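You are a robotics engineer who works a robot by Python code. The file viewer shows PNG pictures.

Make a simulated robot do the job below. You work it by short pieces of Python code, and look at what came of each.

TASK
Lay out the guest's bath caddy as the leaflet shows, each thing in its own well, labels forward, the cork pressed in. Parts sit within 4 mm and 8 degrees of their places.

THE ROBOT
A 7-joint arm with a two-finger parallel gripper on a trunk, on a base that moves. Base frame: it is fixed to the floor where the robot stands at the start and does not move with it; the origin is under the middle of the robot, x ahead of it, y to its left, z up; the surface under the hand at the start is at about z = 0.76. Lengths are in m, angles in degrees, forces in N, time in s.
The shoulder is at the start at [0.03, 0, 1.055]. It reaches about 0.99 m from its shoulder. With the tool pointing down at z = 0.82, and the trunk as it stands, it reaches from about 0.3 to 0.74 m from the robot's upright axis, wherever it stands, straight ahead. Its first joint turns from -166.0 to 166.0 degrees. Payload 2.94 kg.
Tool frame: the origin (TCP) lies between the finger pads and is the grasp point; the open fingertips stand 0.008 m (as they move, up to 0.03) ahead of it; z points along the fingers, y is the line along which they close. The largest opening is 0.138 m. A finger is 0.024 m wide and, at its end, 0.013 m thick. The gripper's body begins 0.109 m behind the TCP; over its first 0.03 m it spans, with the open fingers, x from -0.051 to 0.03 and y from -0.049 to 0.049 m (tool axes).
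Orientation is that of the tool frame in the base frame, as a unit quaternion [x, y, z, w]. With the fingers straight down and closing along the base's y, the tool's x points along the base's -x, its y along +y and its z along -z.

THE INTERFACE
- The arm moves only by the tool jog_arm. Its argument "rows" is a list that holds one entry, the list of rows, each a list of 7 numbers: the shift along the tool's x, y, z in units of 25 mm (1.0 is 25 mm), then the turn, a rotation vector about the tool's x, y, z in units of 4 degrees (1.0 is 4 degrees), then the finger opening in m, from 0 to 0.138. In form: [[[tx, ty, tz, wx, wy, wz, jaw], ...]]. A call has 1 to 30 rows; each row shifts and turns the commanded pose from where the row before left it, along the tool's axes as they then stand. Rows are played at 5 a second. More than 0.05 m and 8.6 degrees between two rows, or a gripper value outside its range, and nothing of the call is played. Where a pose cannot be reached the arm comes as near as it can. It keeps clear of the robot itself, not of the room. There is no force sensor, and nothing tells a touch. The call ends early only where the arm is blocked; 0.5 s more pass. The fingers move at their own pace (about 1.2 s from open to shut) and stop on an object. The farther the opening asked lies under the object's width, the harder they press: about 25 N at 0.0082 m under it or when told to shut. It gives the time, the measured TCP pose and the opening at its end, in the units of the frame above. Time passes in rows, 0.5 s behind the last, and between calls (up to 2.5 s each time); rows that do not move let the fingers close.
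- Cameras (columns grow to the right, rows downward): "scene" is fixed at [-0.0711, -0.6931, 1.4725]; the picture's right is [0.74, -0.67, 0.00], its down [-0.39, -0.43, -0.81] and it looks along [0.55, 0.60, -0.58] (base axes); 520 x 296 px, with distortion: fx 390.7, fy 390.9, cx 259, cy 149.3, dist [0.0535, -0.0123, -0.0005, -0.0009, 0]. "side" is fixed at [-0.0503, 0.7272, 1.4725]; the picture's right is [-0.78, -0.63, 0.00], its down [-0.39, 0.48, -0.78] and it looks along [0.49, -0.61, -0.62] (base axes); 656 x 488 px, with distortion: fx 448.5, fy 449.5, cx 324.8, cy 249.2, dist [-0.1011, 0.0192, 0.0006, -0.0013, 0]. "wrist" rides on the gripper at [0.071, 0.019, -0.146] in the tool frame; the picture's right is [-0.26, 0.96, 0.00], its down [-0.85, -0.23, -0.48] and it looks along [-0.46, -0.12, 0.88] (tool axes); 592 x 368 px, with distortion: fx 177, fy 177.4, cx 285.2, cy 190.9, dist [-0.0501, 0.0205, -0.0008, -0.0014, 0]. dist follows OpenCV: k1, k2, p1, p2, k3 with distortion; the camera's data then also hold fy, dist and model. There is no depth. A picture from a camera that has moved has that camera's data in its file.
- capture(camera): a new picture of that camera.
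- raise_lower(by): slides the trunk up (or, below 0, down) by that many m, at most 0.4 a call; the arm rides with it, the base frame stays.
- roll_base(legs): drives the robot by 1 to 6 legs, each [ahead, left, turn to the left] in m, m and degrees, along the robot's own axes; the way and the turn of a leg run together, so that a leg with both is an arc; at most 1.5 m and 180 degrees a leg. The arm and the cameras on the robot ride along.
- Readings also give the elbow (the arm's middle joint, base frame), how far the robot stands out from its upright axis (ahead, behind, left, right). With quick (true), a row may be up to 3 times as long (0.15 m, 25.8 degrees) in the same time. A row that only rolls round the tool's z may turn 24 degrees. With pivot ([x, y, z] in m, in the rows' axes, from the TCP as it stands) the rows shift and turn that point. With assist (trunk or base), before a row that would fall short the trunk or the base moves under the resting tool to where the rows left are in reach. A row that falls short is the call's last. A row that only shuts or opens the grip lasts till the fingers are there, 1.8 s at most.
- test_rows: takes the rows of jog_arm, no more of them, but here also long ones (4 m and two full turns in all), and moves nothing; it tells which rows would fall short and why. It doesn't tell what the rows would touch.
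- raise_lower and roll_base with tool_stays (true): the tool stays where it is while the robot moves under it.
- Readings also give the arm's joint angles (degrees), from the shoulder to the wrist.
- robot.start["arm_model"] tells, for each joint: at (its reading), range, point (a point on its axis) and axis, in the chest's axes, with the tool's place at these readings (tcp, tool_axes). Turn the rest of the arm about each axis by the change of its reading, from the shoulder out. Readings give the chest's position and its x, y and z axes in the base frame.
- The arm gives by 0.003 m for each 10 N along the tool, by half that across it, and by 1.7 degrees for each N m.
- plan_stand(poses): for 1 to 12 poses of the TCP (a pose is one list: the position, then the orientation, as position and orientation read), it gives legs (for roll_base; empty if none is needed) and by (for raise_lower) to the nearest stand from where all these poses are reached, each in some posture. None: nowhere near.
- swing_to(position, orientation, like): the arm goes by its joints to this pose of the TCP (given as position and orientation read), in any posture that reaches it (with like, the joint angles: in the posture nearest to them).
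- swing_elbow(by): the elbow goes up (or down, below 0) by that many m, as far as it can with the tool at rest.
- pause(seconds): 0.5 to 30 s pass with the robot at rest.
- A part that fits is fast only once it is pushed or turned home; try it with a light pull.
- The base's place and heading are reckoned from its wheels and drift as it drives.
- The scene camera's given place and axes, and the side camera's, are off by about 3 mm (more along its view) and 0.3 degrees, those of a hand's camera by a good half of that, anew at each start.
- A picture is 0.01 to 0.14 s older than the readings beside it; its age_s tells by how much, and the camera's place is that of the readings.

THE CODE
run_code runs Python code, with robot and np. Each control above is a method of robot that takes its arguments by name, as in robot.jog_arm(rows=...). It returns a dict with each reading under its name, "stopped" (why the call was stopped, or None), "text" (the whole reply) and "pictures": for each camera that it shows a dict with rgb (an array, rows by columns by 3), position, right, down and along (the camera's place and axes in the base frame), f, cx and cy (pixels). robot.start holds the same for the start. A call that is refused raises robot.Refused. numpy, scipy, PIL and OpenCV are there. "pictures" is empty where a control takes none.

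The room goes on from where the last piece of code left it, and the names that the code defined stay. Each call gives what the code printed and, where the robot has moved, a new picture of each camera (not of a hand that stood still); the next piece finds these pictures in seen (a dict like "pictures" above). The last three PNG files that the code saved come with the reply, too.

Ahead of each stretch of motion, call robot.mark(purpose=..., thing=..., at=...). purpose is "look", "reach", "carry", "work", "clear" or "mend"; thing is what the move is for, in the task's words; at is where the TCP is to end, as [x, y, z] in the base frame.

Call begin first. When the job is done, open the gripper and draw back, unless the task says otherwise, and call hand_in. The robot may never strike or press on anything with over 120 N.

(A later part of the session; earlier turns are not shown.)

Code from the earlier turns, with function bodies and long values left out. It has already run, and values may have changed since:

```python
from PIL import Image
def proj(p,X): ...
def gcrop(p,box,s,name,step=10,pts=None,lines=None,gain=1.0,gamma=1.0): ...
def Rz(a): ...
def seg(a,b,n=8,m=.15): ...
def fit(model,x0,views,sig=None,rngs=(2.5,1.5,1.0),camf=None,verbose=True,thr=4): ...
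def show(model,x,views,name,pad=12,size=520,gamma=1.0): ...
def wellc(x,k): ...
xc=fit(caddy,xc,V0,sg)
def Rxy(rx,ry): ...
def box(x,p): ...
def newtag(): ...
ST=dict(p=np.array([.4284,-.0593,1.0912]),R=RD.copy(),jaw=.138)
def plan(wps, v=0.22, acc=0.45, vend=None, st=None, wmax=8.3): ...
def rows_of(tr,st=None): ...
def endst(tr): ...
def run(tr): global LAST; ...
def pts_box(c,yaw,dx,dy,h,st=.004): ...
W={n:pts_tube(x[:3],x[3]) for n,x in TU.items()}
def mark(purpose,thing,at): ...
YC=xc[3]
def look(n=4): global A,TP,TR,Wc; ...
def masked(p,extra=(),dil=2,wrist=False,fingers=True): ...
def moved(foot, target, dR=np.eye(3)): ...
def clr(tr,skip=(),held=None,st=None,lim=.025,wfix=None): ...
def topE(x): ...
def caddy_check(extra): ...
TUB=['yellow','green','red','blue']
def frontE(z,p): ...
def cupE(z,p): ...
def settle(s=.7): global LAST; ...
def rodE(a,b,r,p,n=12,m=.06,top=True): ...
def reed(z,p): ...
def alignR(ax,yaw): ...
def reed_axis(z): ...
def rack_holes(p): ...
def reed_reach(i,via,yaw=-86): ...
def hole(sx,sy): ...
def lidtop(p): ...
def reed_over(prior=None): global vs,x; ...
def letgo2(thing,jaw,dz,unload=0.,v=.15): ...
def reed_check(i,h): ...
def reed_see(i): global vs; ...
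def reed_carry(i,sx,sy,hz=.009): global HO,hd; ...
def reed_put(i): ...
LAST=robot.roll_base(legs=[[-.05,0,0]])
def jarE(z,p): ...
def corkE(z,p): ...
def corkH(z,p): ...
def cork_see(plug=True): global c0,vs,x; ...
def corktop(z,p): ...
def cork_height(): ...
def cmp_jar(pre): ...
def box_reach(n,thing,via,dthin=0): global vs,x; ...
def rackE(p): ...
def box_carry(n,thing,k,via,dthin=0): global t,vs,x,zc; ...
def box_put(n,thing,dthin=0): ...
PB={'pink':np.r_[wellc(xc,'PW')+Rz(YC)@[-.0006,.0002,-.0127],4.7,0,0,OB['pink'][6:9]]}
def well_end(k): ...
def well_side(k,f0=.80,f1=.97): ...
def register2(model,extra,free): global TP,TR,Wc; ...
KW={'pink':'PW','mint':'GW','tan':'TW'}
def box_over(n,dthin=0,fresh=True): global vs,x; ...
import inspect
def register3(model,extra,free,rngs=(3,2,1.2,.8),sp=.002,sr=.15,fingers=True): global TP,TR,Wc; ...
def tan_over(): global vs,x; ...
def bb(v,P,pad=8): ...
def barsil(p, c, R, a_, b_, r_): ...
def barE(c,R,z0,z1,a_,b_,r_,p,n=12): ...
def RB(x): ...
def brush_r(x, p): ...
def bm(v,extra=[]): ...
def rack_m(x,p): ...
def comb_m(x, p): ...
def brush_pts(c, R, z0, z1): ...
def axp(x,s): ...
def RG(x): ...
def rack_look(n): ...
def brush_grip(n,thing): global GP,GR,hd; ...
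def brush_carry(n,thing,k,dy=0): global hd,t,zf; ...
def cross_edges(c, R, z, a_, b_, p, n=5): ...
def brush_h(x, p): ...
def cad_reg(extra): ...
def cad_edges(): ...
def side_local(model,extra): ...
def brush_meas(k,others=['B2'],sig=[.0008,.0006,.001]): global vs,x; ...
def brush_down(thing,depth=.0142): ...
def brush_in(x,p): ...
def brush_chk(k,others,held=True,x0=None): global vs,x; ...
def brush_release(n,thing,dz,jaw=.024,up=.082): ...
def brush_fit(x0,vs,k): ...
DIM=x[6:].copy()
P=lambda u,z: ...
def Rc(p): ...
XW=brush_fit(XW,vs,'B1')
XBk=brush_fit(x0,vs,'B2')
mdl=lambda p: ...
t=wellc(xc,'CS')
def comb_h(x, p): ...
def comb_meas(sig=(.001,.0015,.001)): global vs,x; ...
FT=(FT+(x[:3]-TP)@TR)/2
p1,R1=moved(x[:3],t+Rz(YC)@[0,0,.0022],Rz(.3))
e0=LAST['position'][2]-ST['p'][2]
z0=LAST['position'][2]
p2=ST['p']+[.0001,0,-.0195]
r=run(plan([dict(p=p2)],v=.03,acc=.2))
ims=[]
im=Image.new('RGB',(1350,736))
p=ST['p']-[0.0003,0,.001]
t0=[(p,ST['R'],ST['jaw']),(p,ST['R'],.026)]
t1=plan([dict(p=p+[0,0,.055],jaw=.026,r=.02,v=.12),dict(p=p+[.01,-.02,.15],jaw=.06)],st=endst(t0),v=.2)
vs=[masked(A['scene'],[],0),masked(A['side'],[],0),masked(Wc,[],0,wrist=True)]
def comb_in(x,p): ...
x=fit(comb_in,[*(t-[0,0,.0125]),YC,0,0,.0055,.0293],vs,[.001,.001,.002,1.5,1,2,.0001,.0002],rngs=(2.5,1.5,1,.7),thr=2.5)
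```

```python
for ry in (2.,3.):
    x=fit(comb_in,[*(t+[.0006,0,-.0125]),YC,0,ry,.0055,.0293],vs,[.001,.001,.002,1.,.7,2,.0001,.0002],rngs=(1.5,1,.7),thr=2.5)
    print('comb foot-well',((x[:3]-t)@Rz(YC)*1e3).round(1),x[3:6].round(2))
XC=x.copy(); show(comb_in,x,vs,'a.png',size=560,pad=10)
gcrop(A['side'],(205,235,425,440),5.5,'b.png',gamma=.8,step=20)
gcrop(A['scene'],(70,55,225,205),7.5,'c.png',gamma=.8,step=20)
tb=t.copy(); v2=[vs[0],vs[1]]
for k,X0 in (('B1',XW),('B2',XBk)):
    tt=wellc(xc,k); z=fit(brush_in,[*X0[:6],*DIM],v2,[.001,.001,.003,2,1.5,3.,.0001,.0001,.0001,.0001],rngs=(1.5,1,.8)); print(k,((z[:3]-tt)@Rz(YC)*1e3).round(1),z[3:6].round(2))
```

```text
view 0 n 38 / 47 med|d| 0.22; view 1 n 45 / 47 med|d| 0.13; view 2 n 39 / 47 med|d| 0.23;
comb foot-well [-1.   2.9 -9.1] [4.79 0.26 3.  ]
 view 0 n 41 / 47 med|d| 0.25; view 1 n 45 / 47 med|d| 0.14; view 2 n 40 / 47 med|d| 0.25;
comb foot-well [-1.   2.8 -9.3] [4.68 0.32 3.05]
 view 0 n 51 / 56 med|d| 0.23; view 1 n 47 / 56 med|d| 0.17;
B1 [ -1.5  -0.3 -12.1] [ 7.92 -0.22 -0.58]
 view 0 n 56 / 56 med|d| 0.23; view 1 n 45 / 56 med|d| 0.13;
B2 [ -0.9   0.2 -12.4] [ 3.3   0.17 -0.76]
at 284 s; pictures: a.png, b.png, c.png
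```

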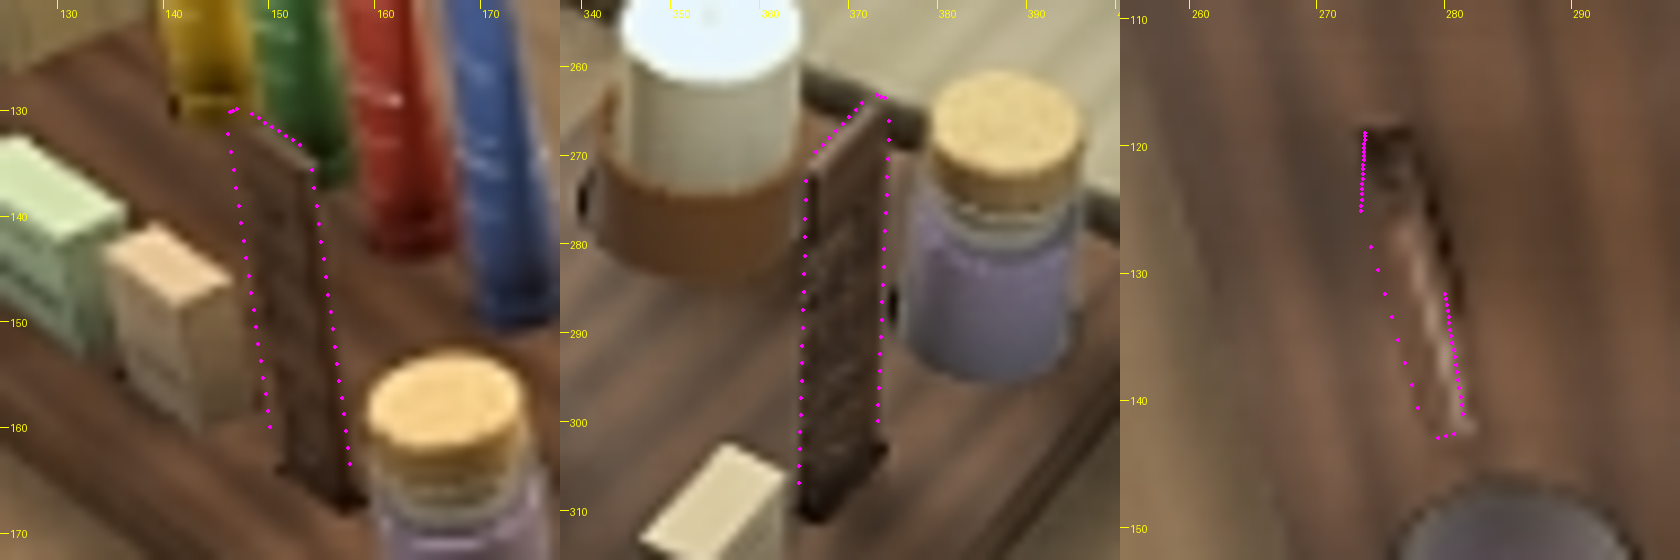

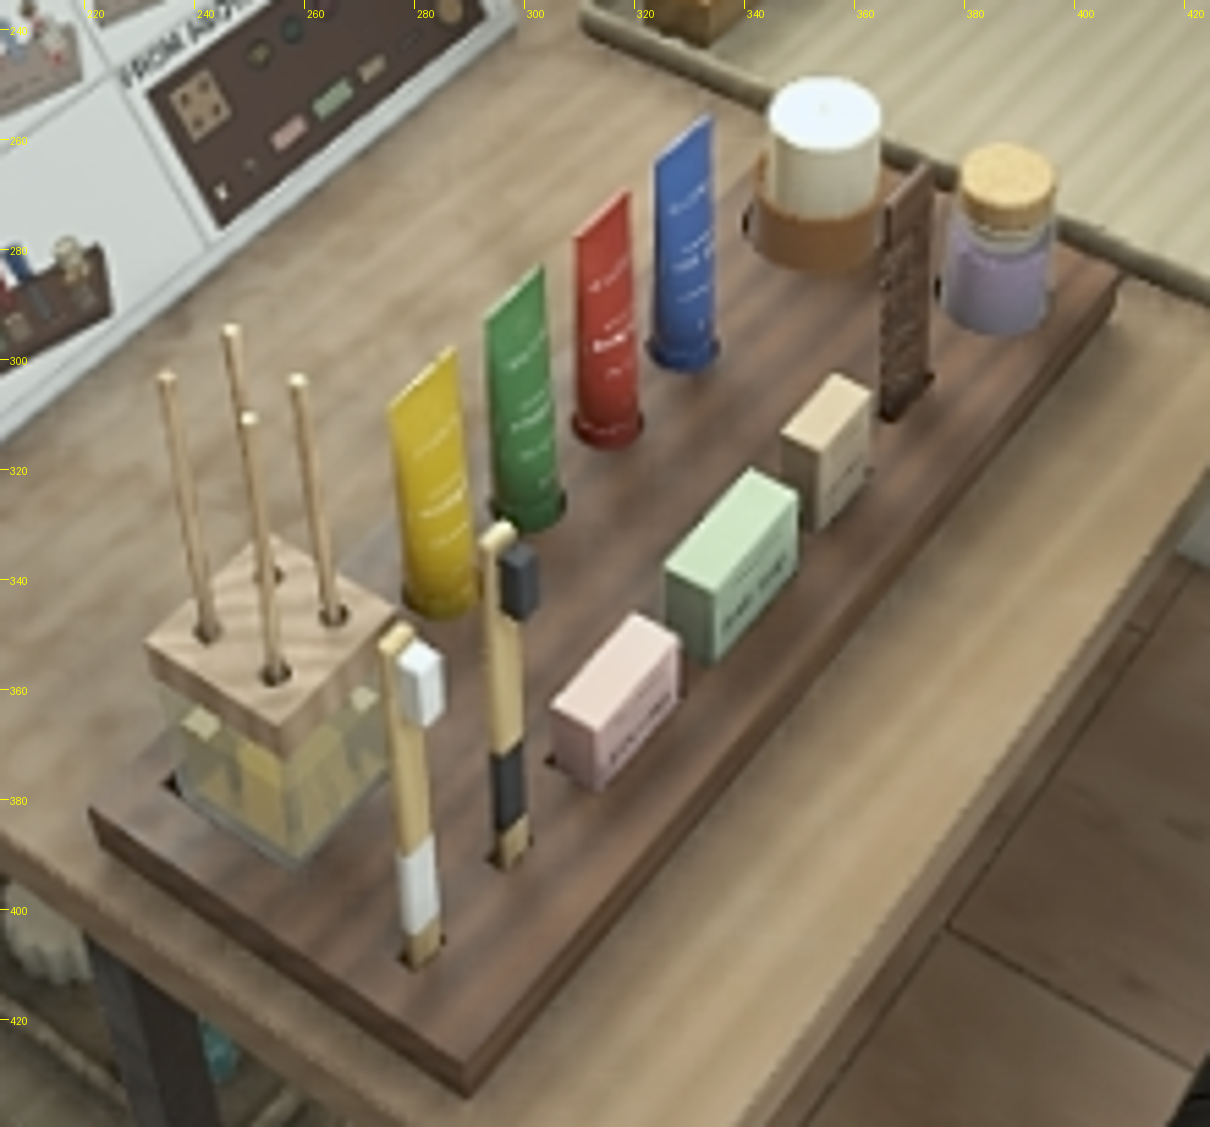

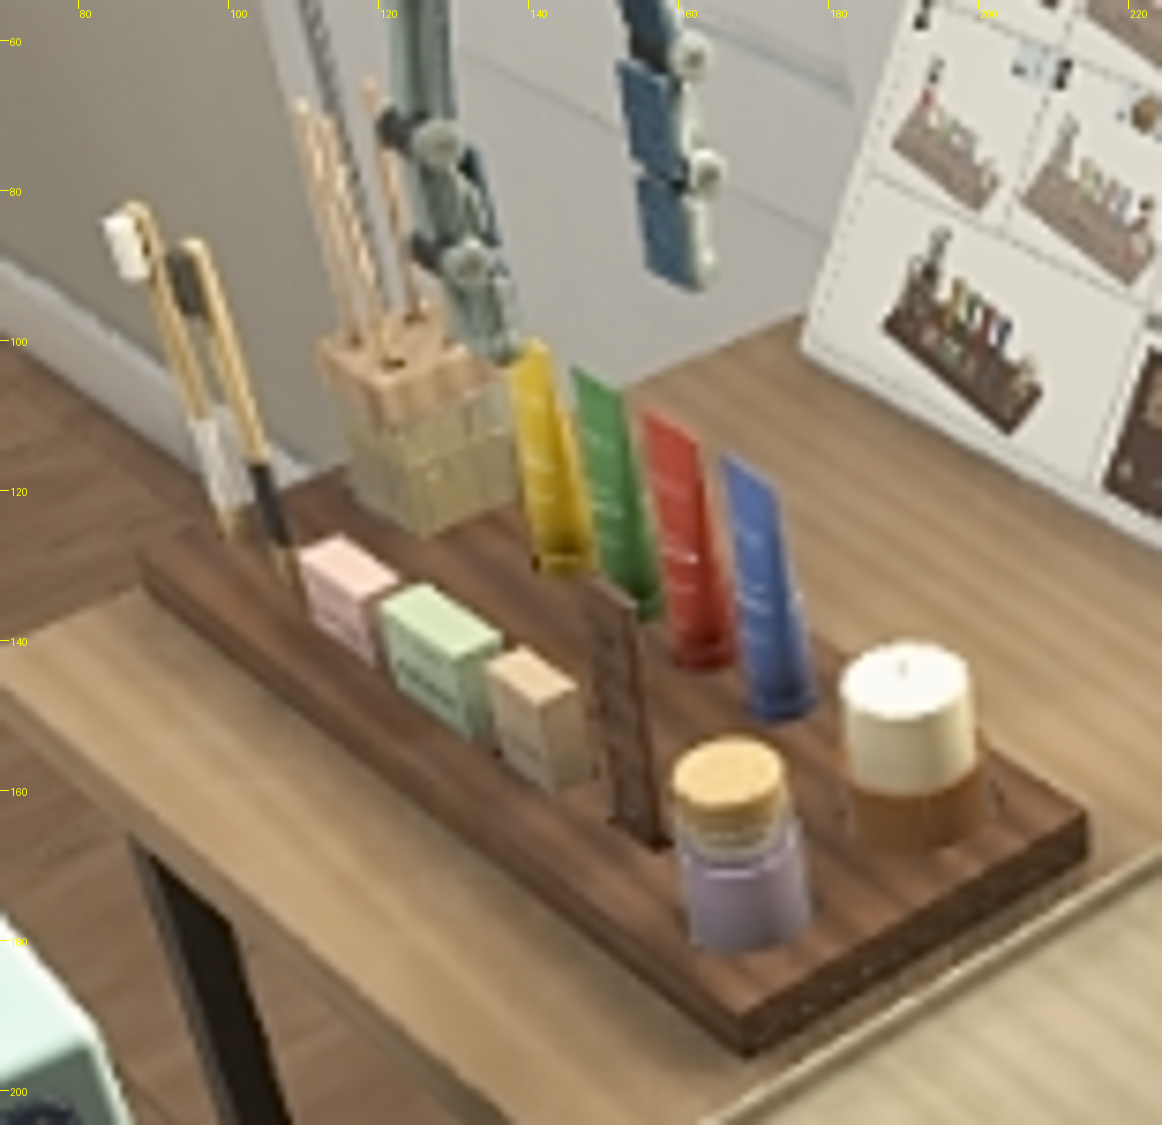

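```python
look(30); register3(lambda p:sum([topE(PB[q]) for q in PB],[]),[],well_end('CS'),fingers=False,rngs=(3.5,2,1.2,.8))
def comb_top(x):
    c=np.array(x[:3]); R=Rxy(x[4],x[5])@Rz(x[3]); return np.array([c+R@[sx*.00275,sy*.0147,.1187] for sx,sy in [(-1,-1),(1,-1),(1,1),(-1,1),(-1,-1)]])
def showtop(xx):
    ims=[]
    for v in [A['scene'],A['side'],Wc]:
        u=proj(v,comb_top(xx)).mean(0); b_=(u[0]-11,u[1]-12,u[0]+11,u[1]+12)
        ims.append([gcrop(v,b_,20,None,lines=[proj(v,comb_top(xx))],gamma=.65,gain=1.25,step=5),gcrop(v,b_,20,None,gamma=.65,gain=1.25,step=5)])
    im=Image.new('RGB',(1350,970))
    for i in range(3):
        for j in range(2): im.paste(ims[i][j],(450*i,485*j))
    im.save('a.png')
showtop([*(t+[.0005,0,-.0125]),YC,0,3.])
```

```text
view 0 n 58 / 72 med|d| 0.23;
 shift mm [-0.2  0.9 -0.2] deg [ 0.2   0.01 -0.  ] | cmd - world [ 0.4  1.7 -1.1] rot [-0.33 -0.27 -0.09]
at 284 s; pictures: a.png
```

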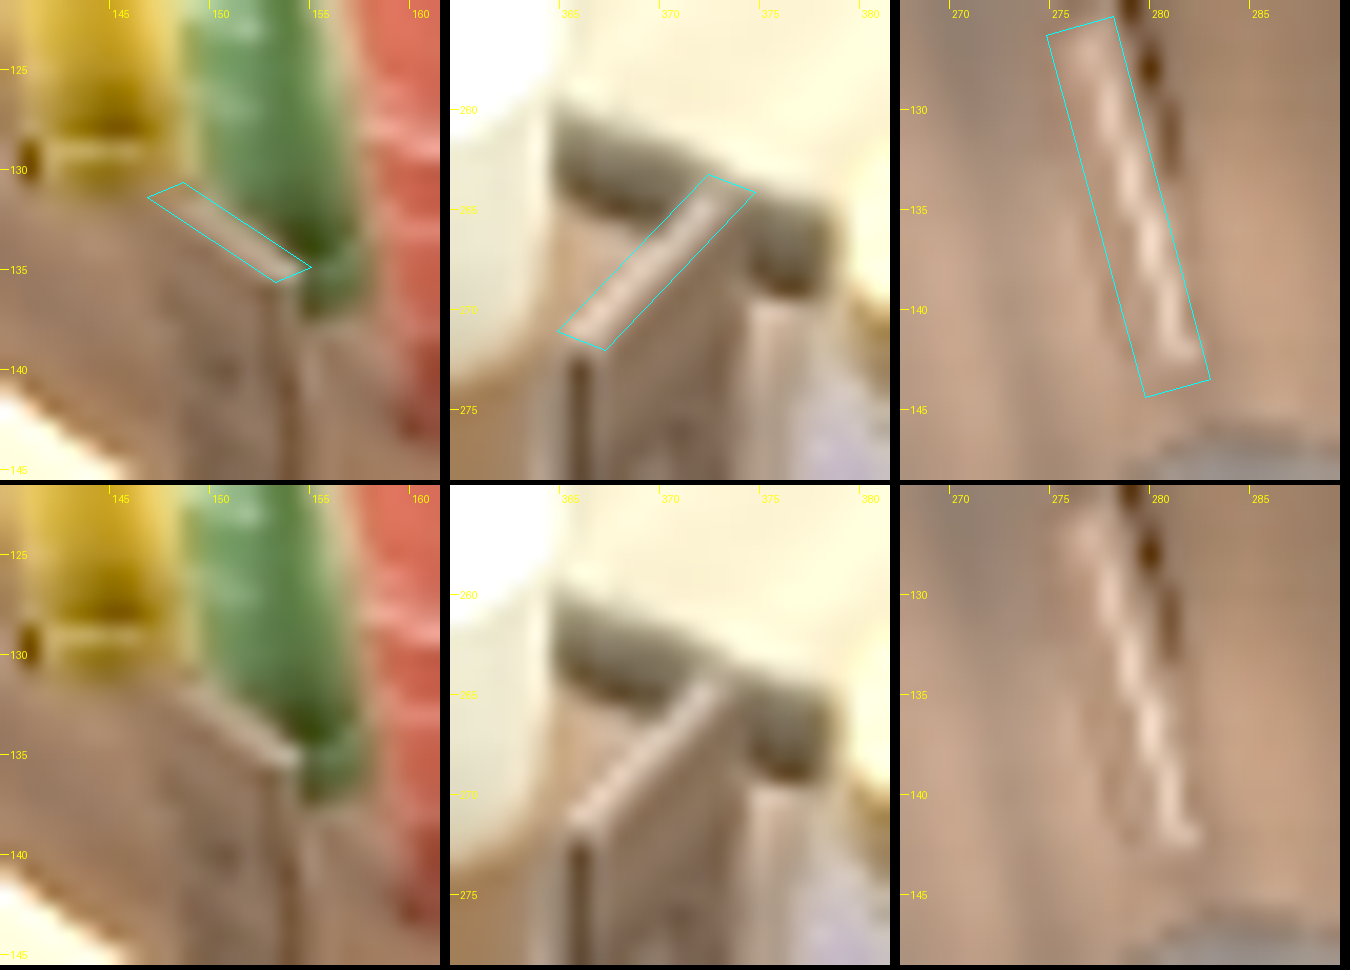

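```python
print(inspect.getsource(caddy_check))
try: caddy_check()
except Exception as e: print('caddy_check',e)
vs=[masked(A['scene'],[],0),masked(A['side'],[],0),masked(Wc,[],0,wrist=True)]
for k in PB:
    newtag(); z=fit(lambda z,p:box(z,p)[:4],PB[k],vs,[.001,.001,.002,1,.01,.01,.0001,.0001,.0001],rngs=(1.5,1,.8),verbose=False); print(k,((z[:3]-wellc(xc,KW[k]))@Rz(YC)*1e3).round(1),z[3].round(1))
ims=[]
for v in vs[:2]:
    pts=np.concatenate([W[k][::max(1,len(W[k])//60)] for k in ['reed1','reed2','reed3','reed4']]+[W['cork'][W['cork'][:,2]>W['cork'][:,2].max()-.0005],W['candle'][W['candle'][:,2]>W['candle'][:,2].max()-.0005]]+[W[k][W[k][:,2]>W[k][:,2].max()-.001] for k in TUB])
    u=proj(v,pts); ims.append(gcrop(v,(u[:,0].min()-10,u[:,1].min()-10,u[:,0].max()+10,u[:,1].max()+25),7,'a.png' if v is vs[0] else 'b.png',pts=u[::2],gamma=.8,step=20))
```

```text
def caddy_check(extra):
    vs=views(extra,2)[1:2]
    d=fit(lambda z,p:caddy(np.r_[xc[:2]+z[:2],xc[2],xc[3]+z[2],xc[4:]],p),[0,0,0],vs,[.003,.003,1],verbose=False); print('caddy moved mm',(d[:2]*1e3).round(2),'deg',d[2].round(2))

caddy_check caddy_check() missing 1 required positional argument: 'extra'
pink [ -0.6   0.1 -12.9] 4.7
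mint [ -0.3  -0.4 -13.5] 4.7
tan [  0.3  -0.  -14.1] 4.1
at 284 s; pictures: a.png, b.png
```

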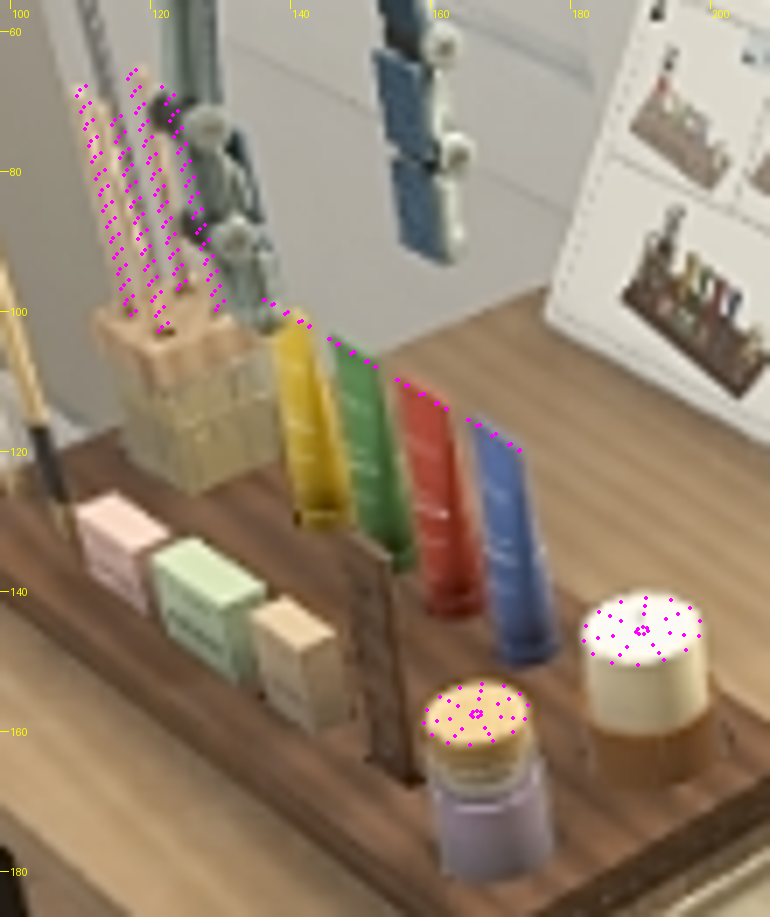

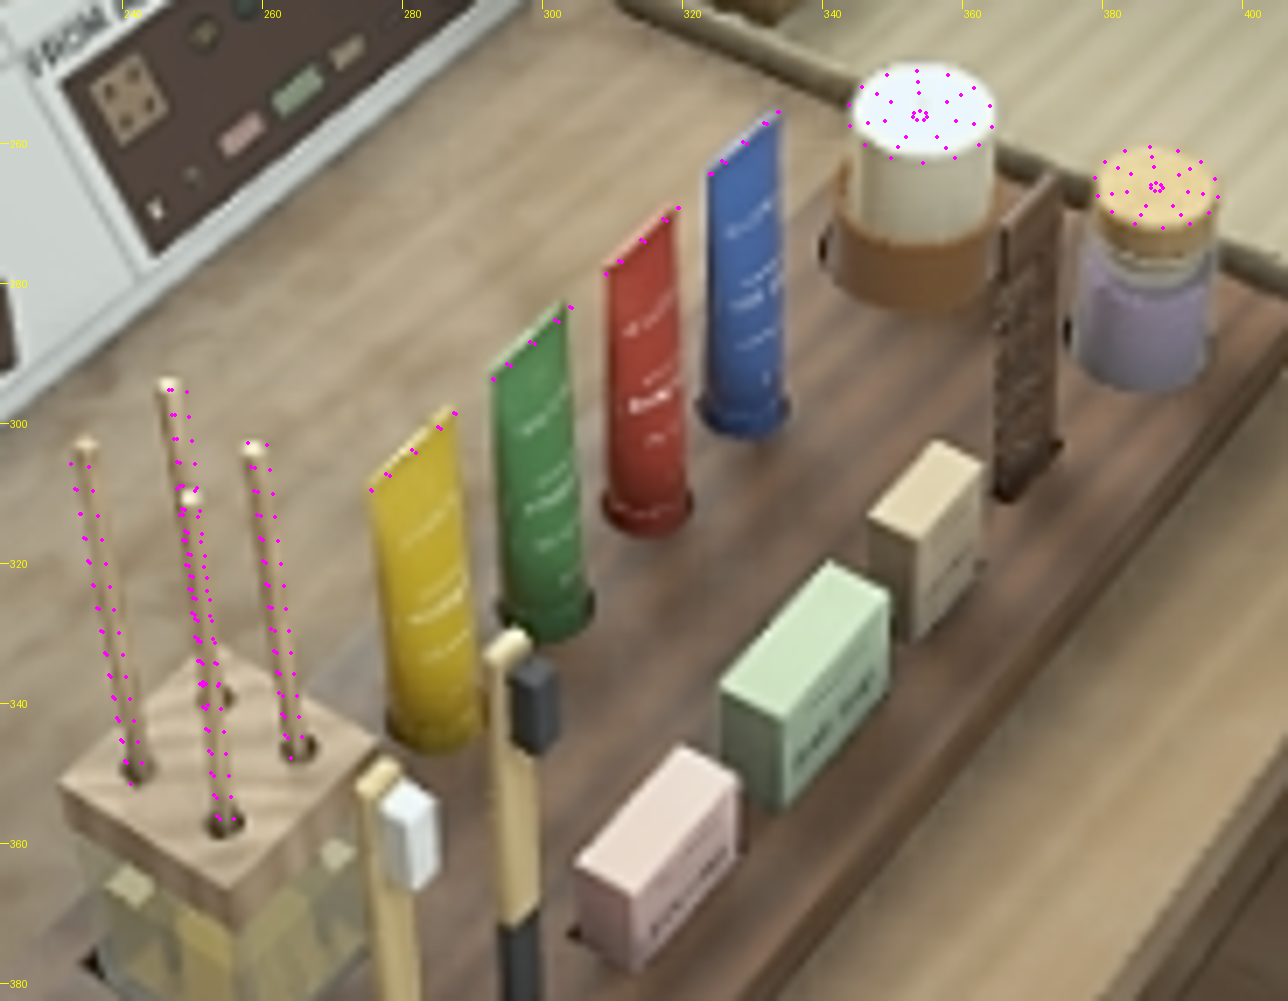

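Request:
hand_in()

```text
Handed in.
```

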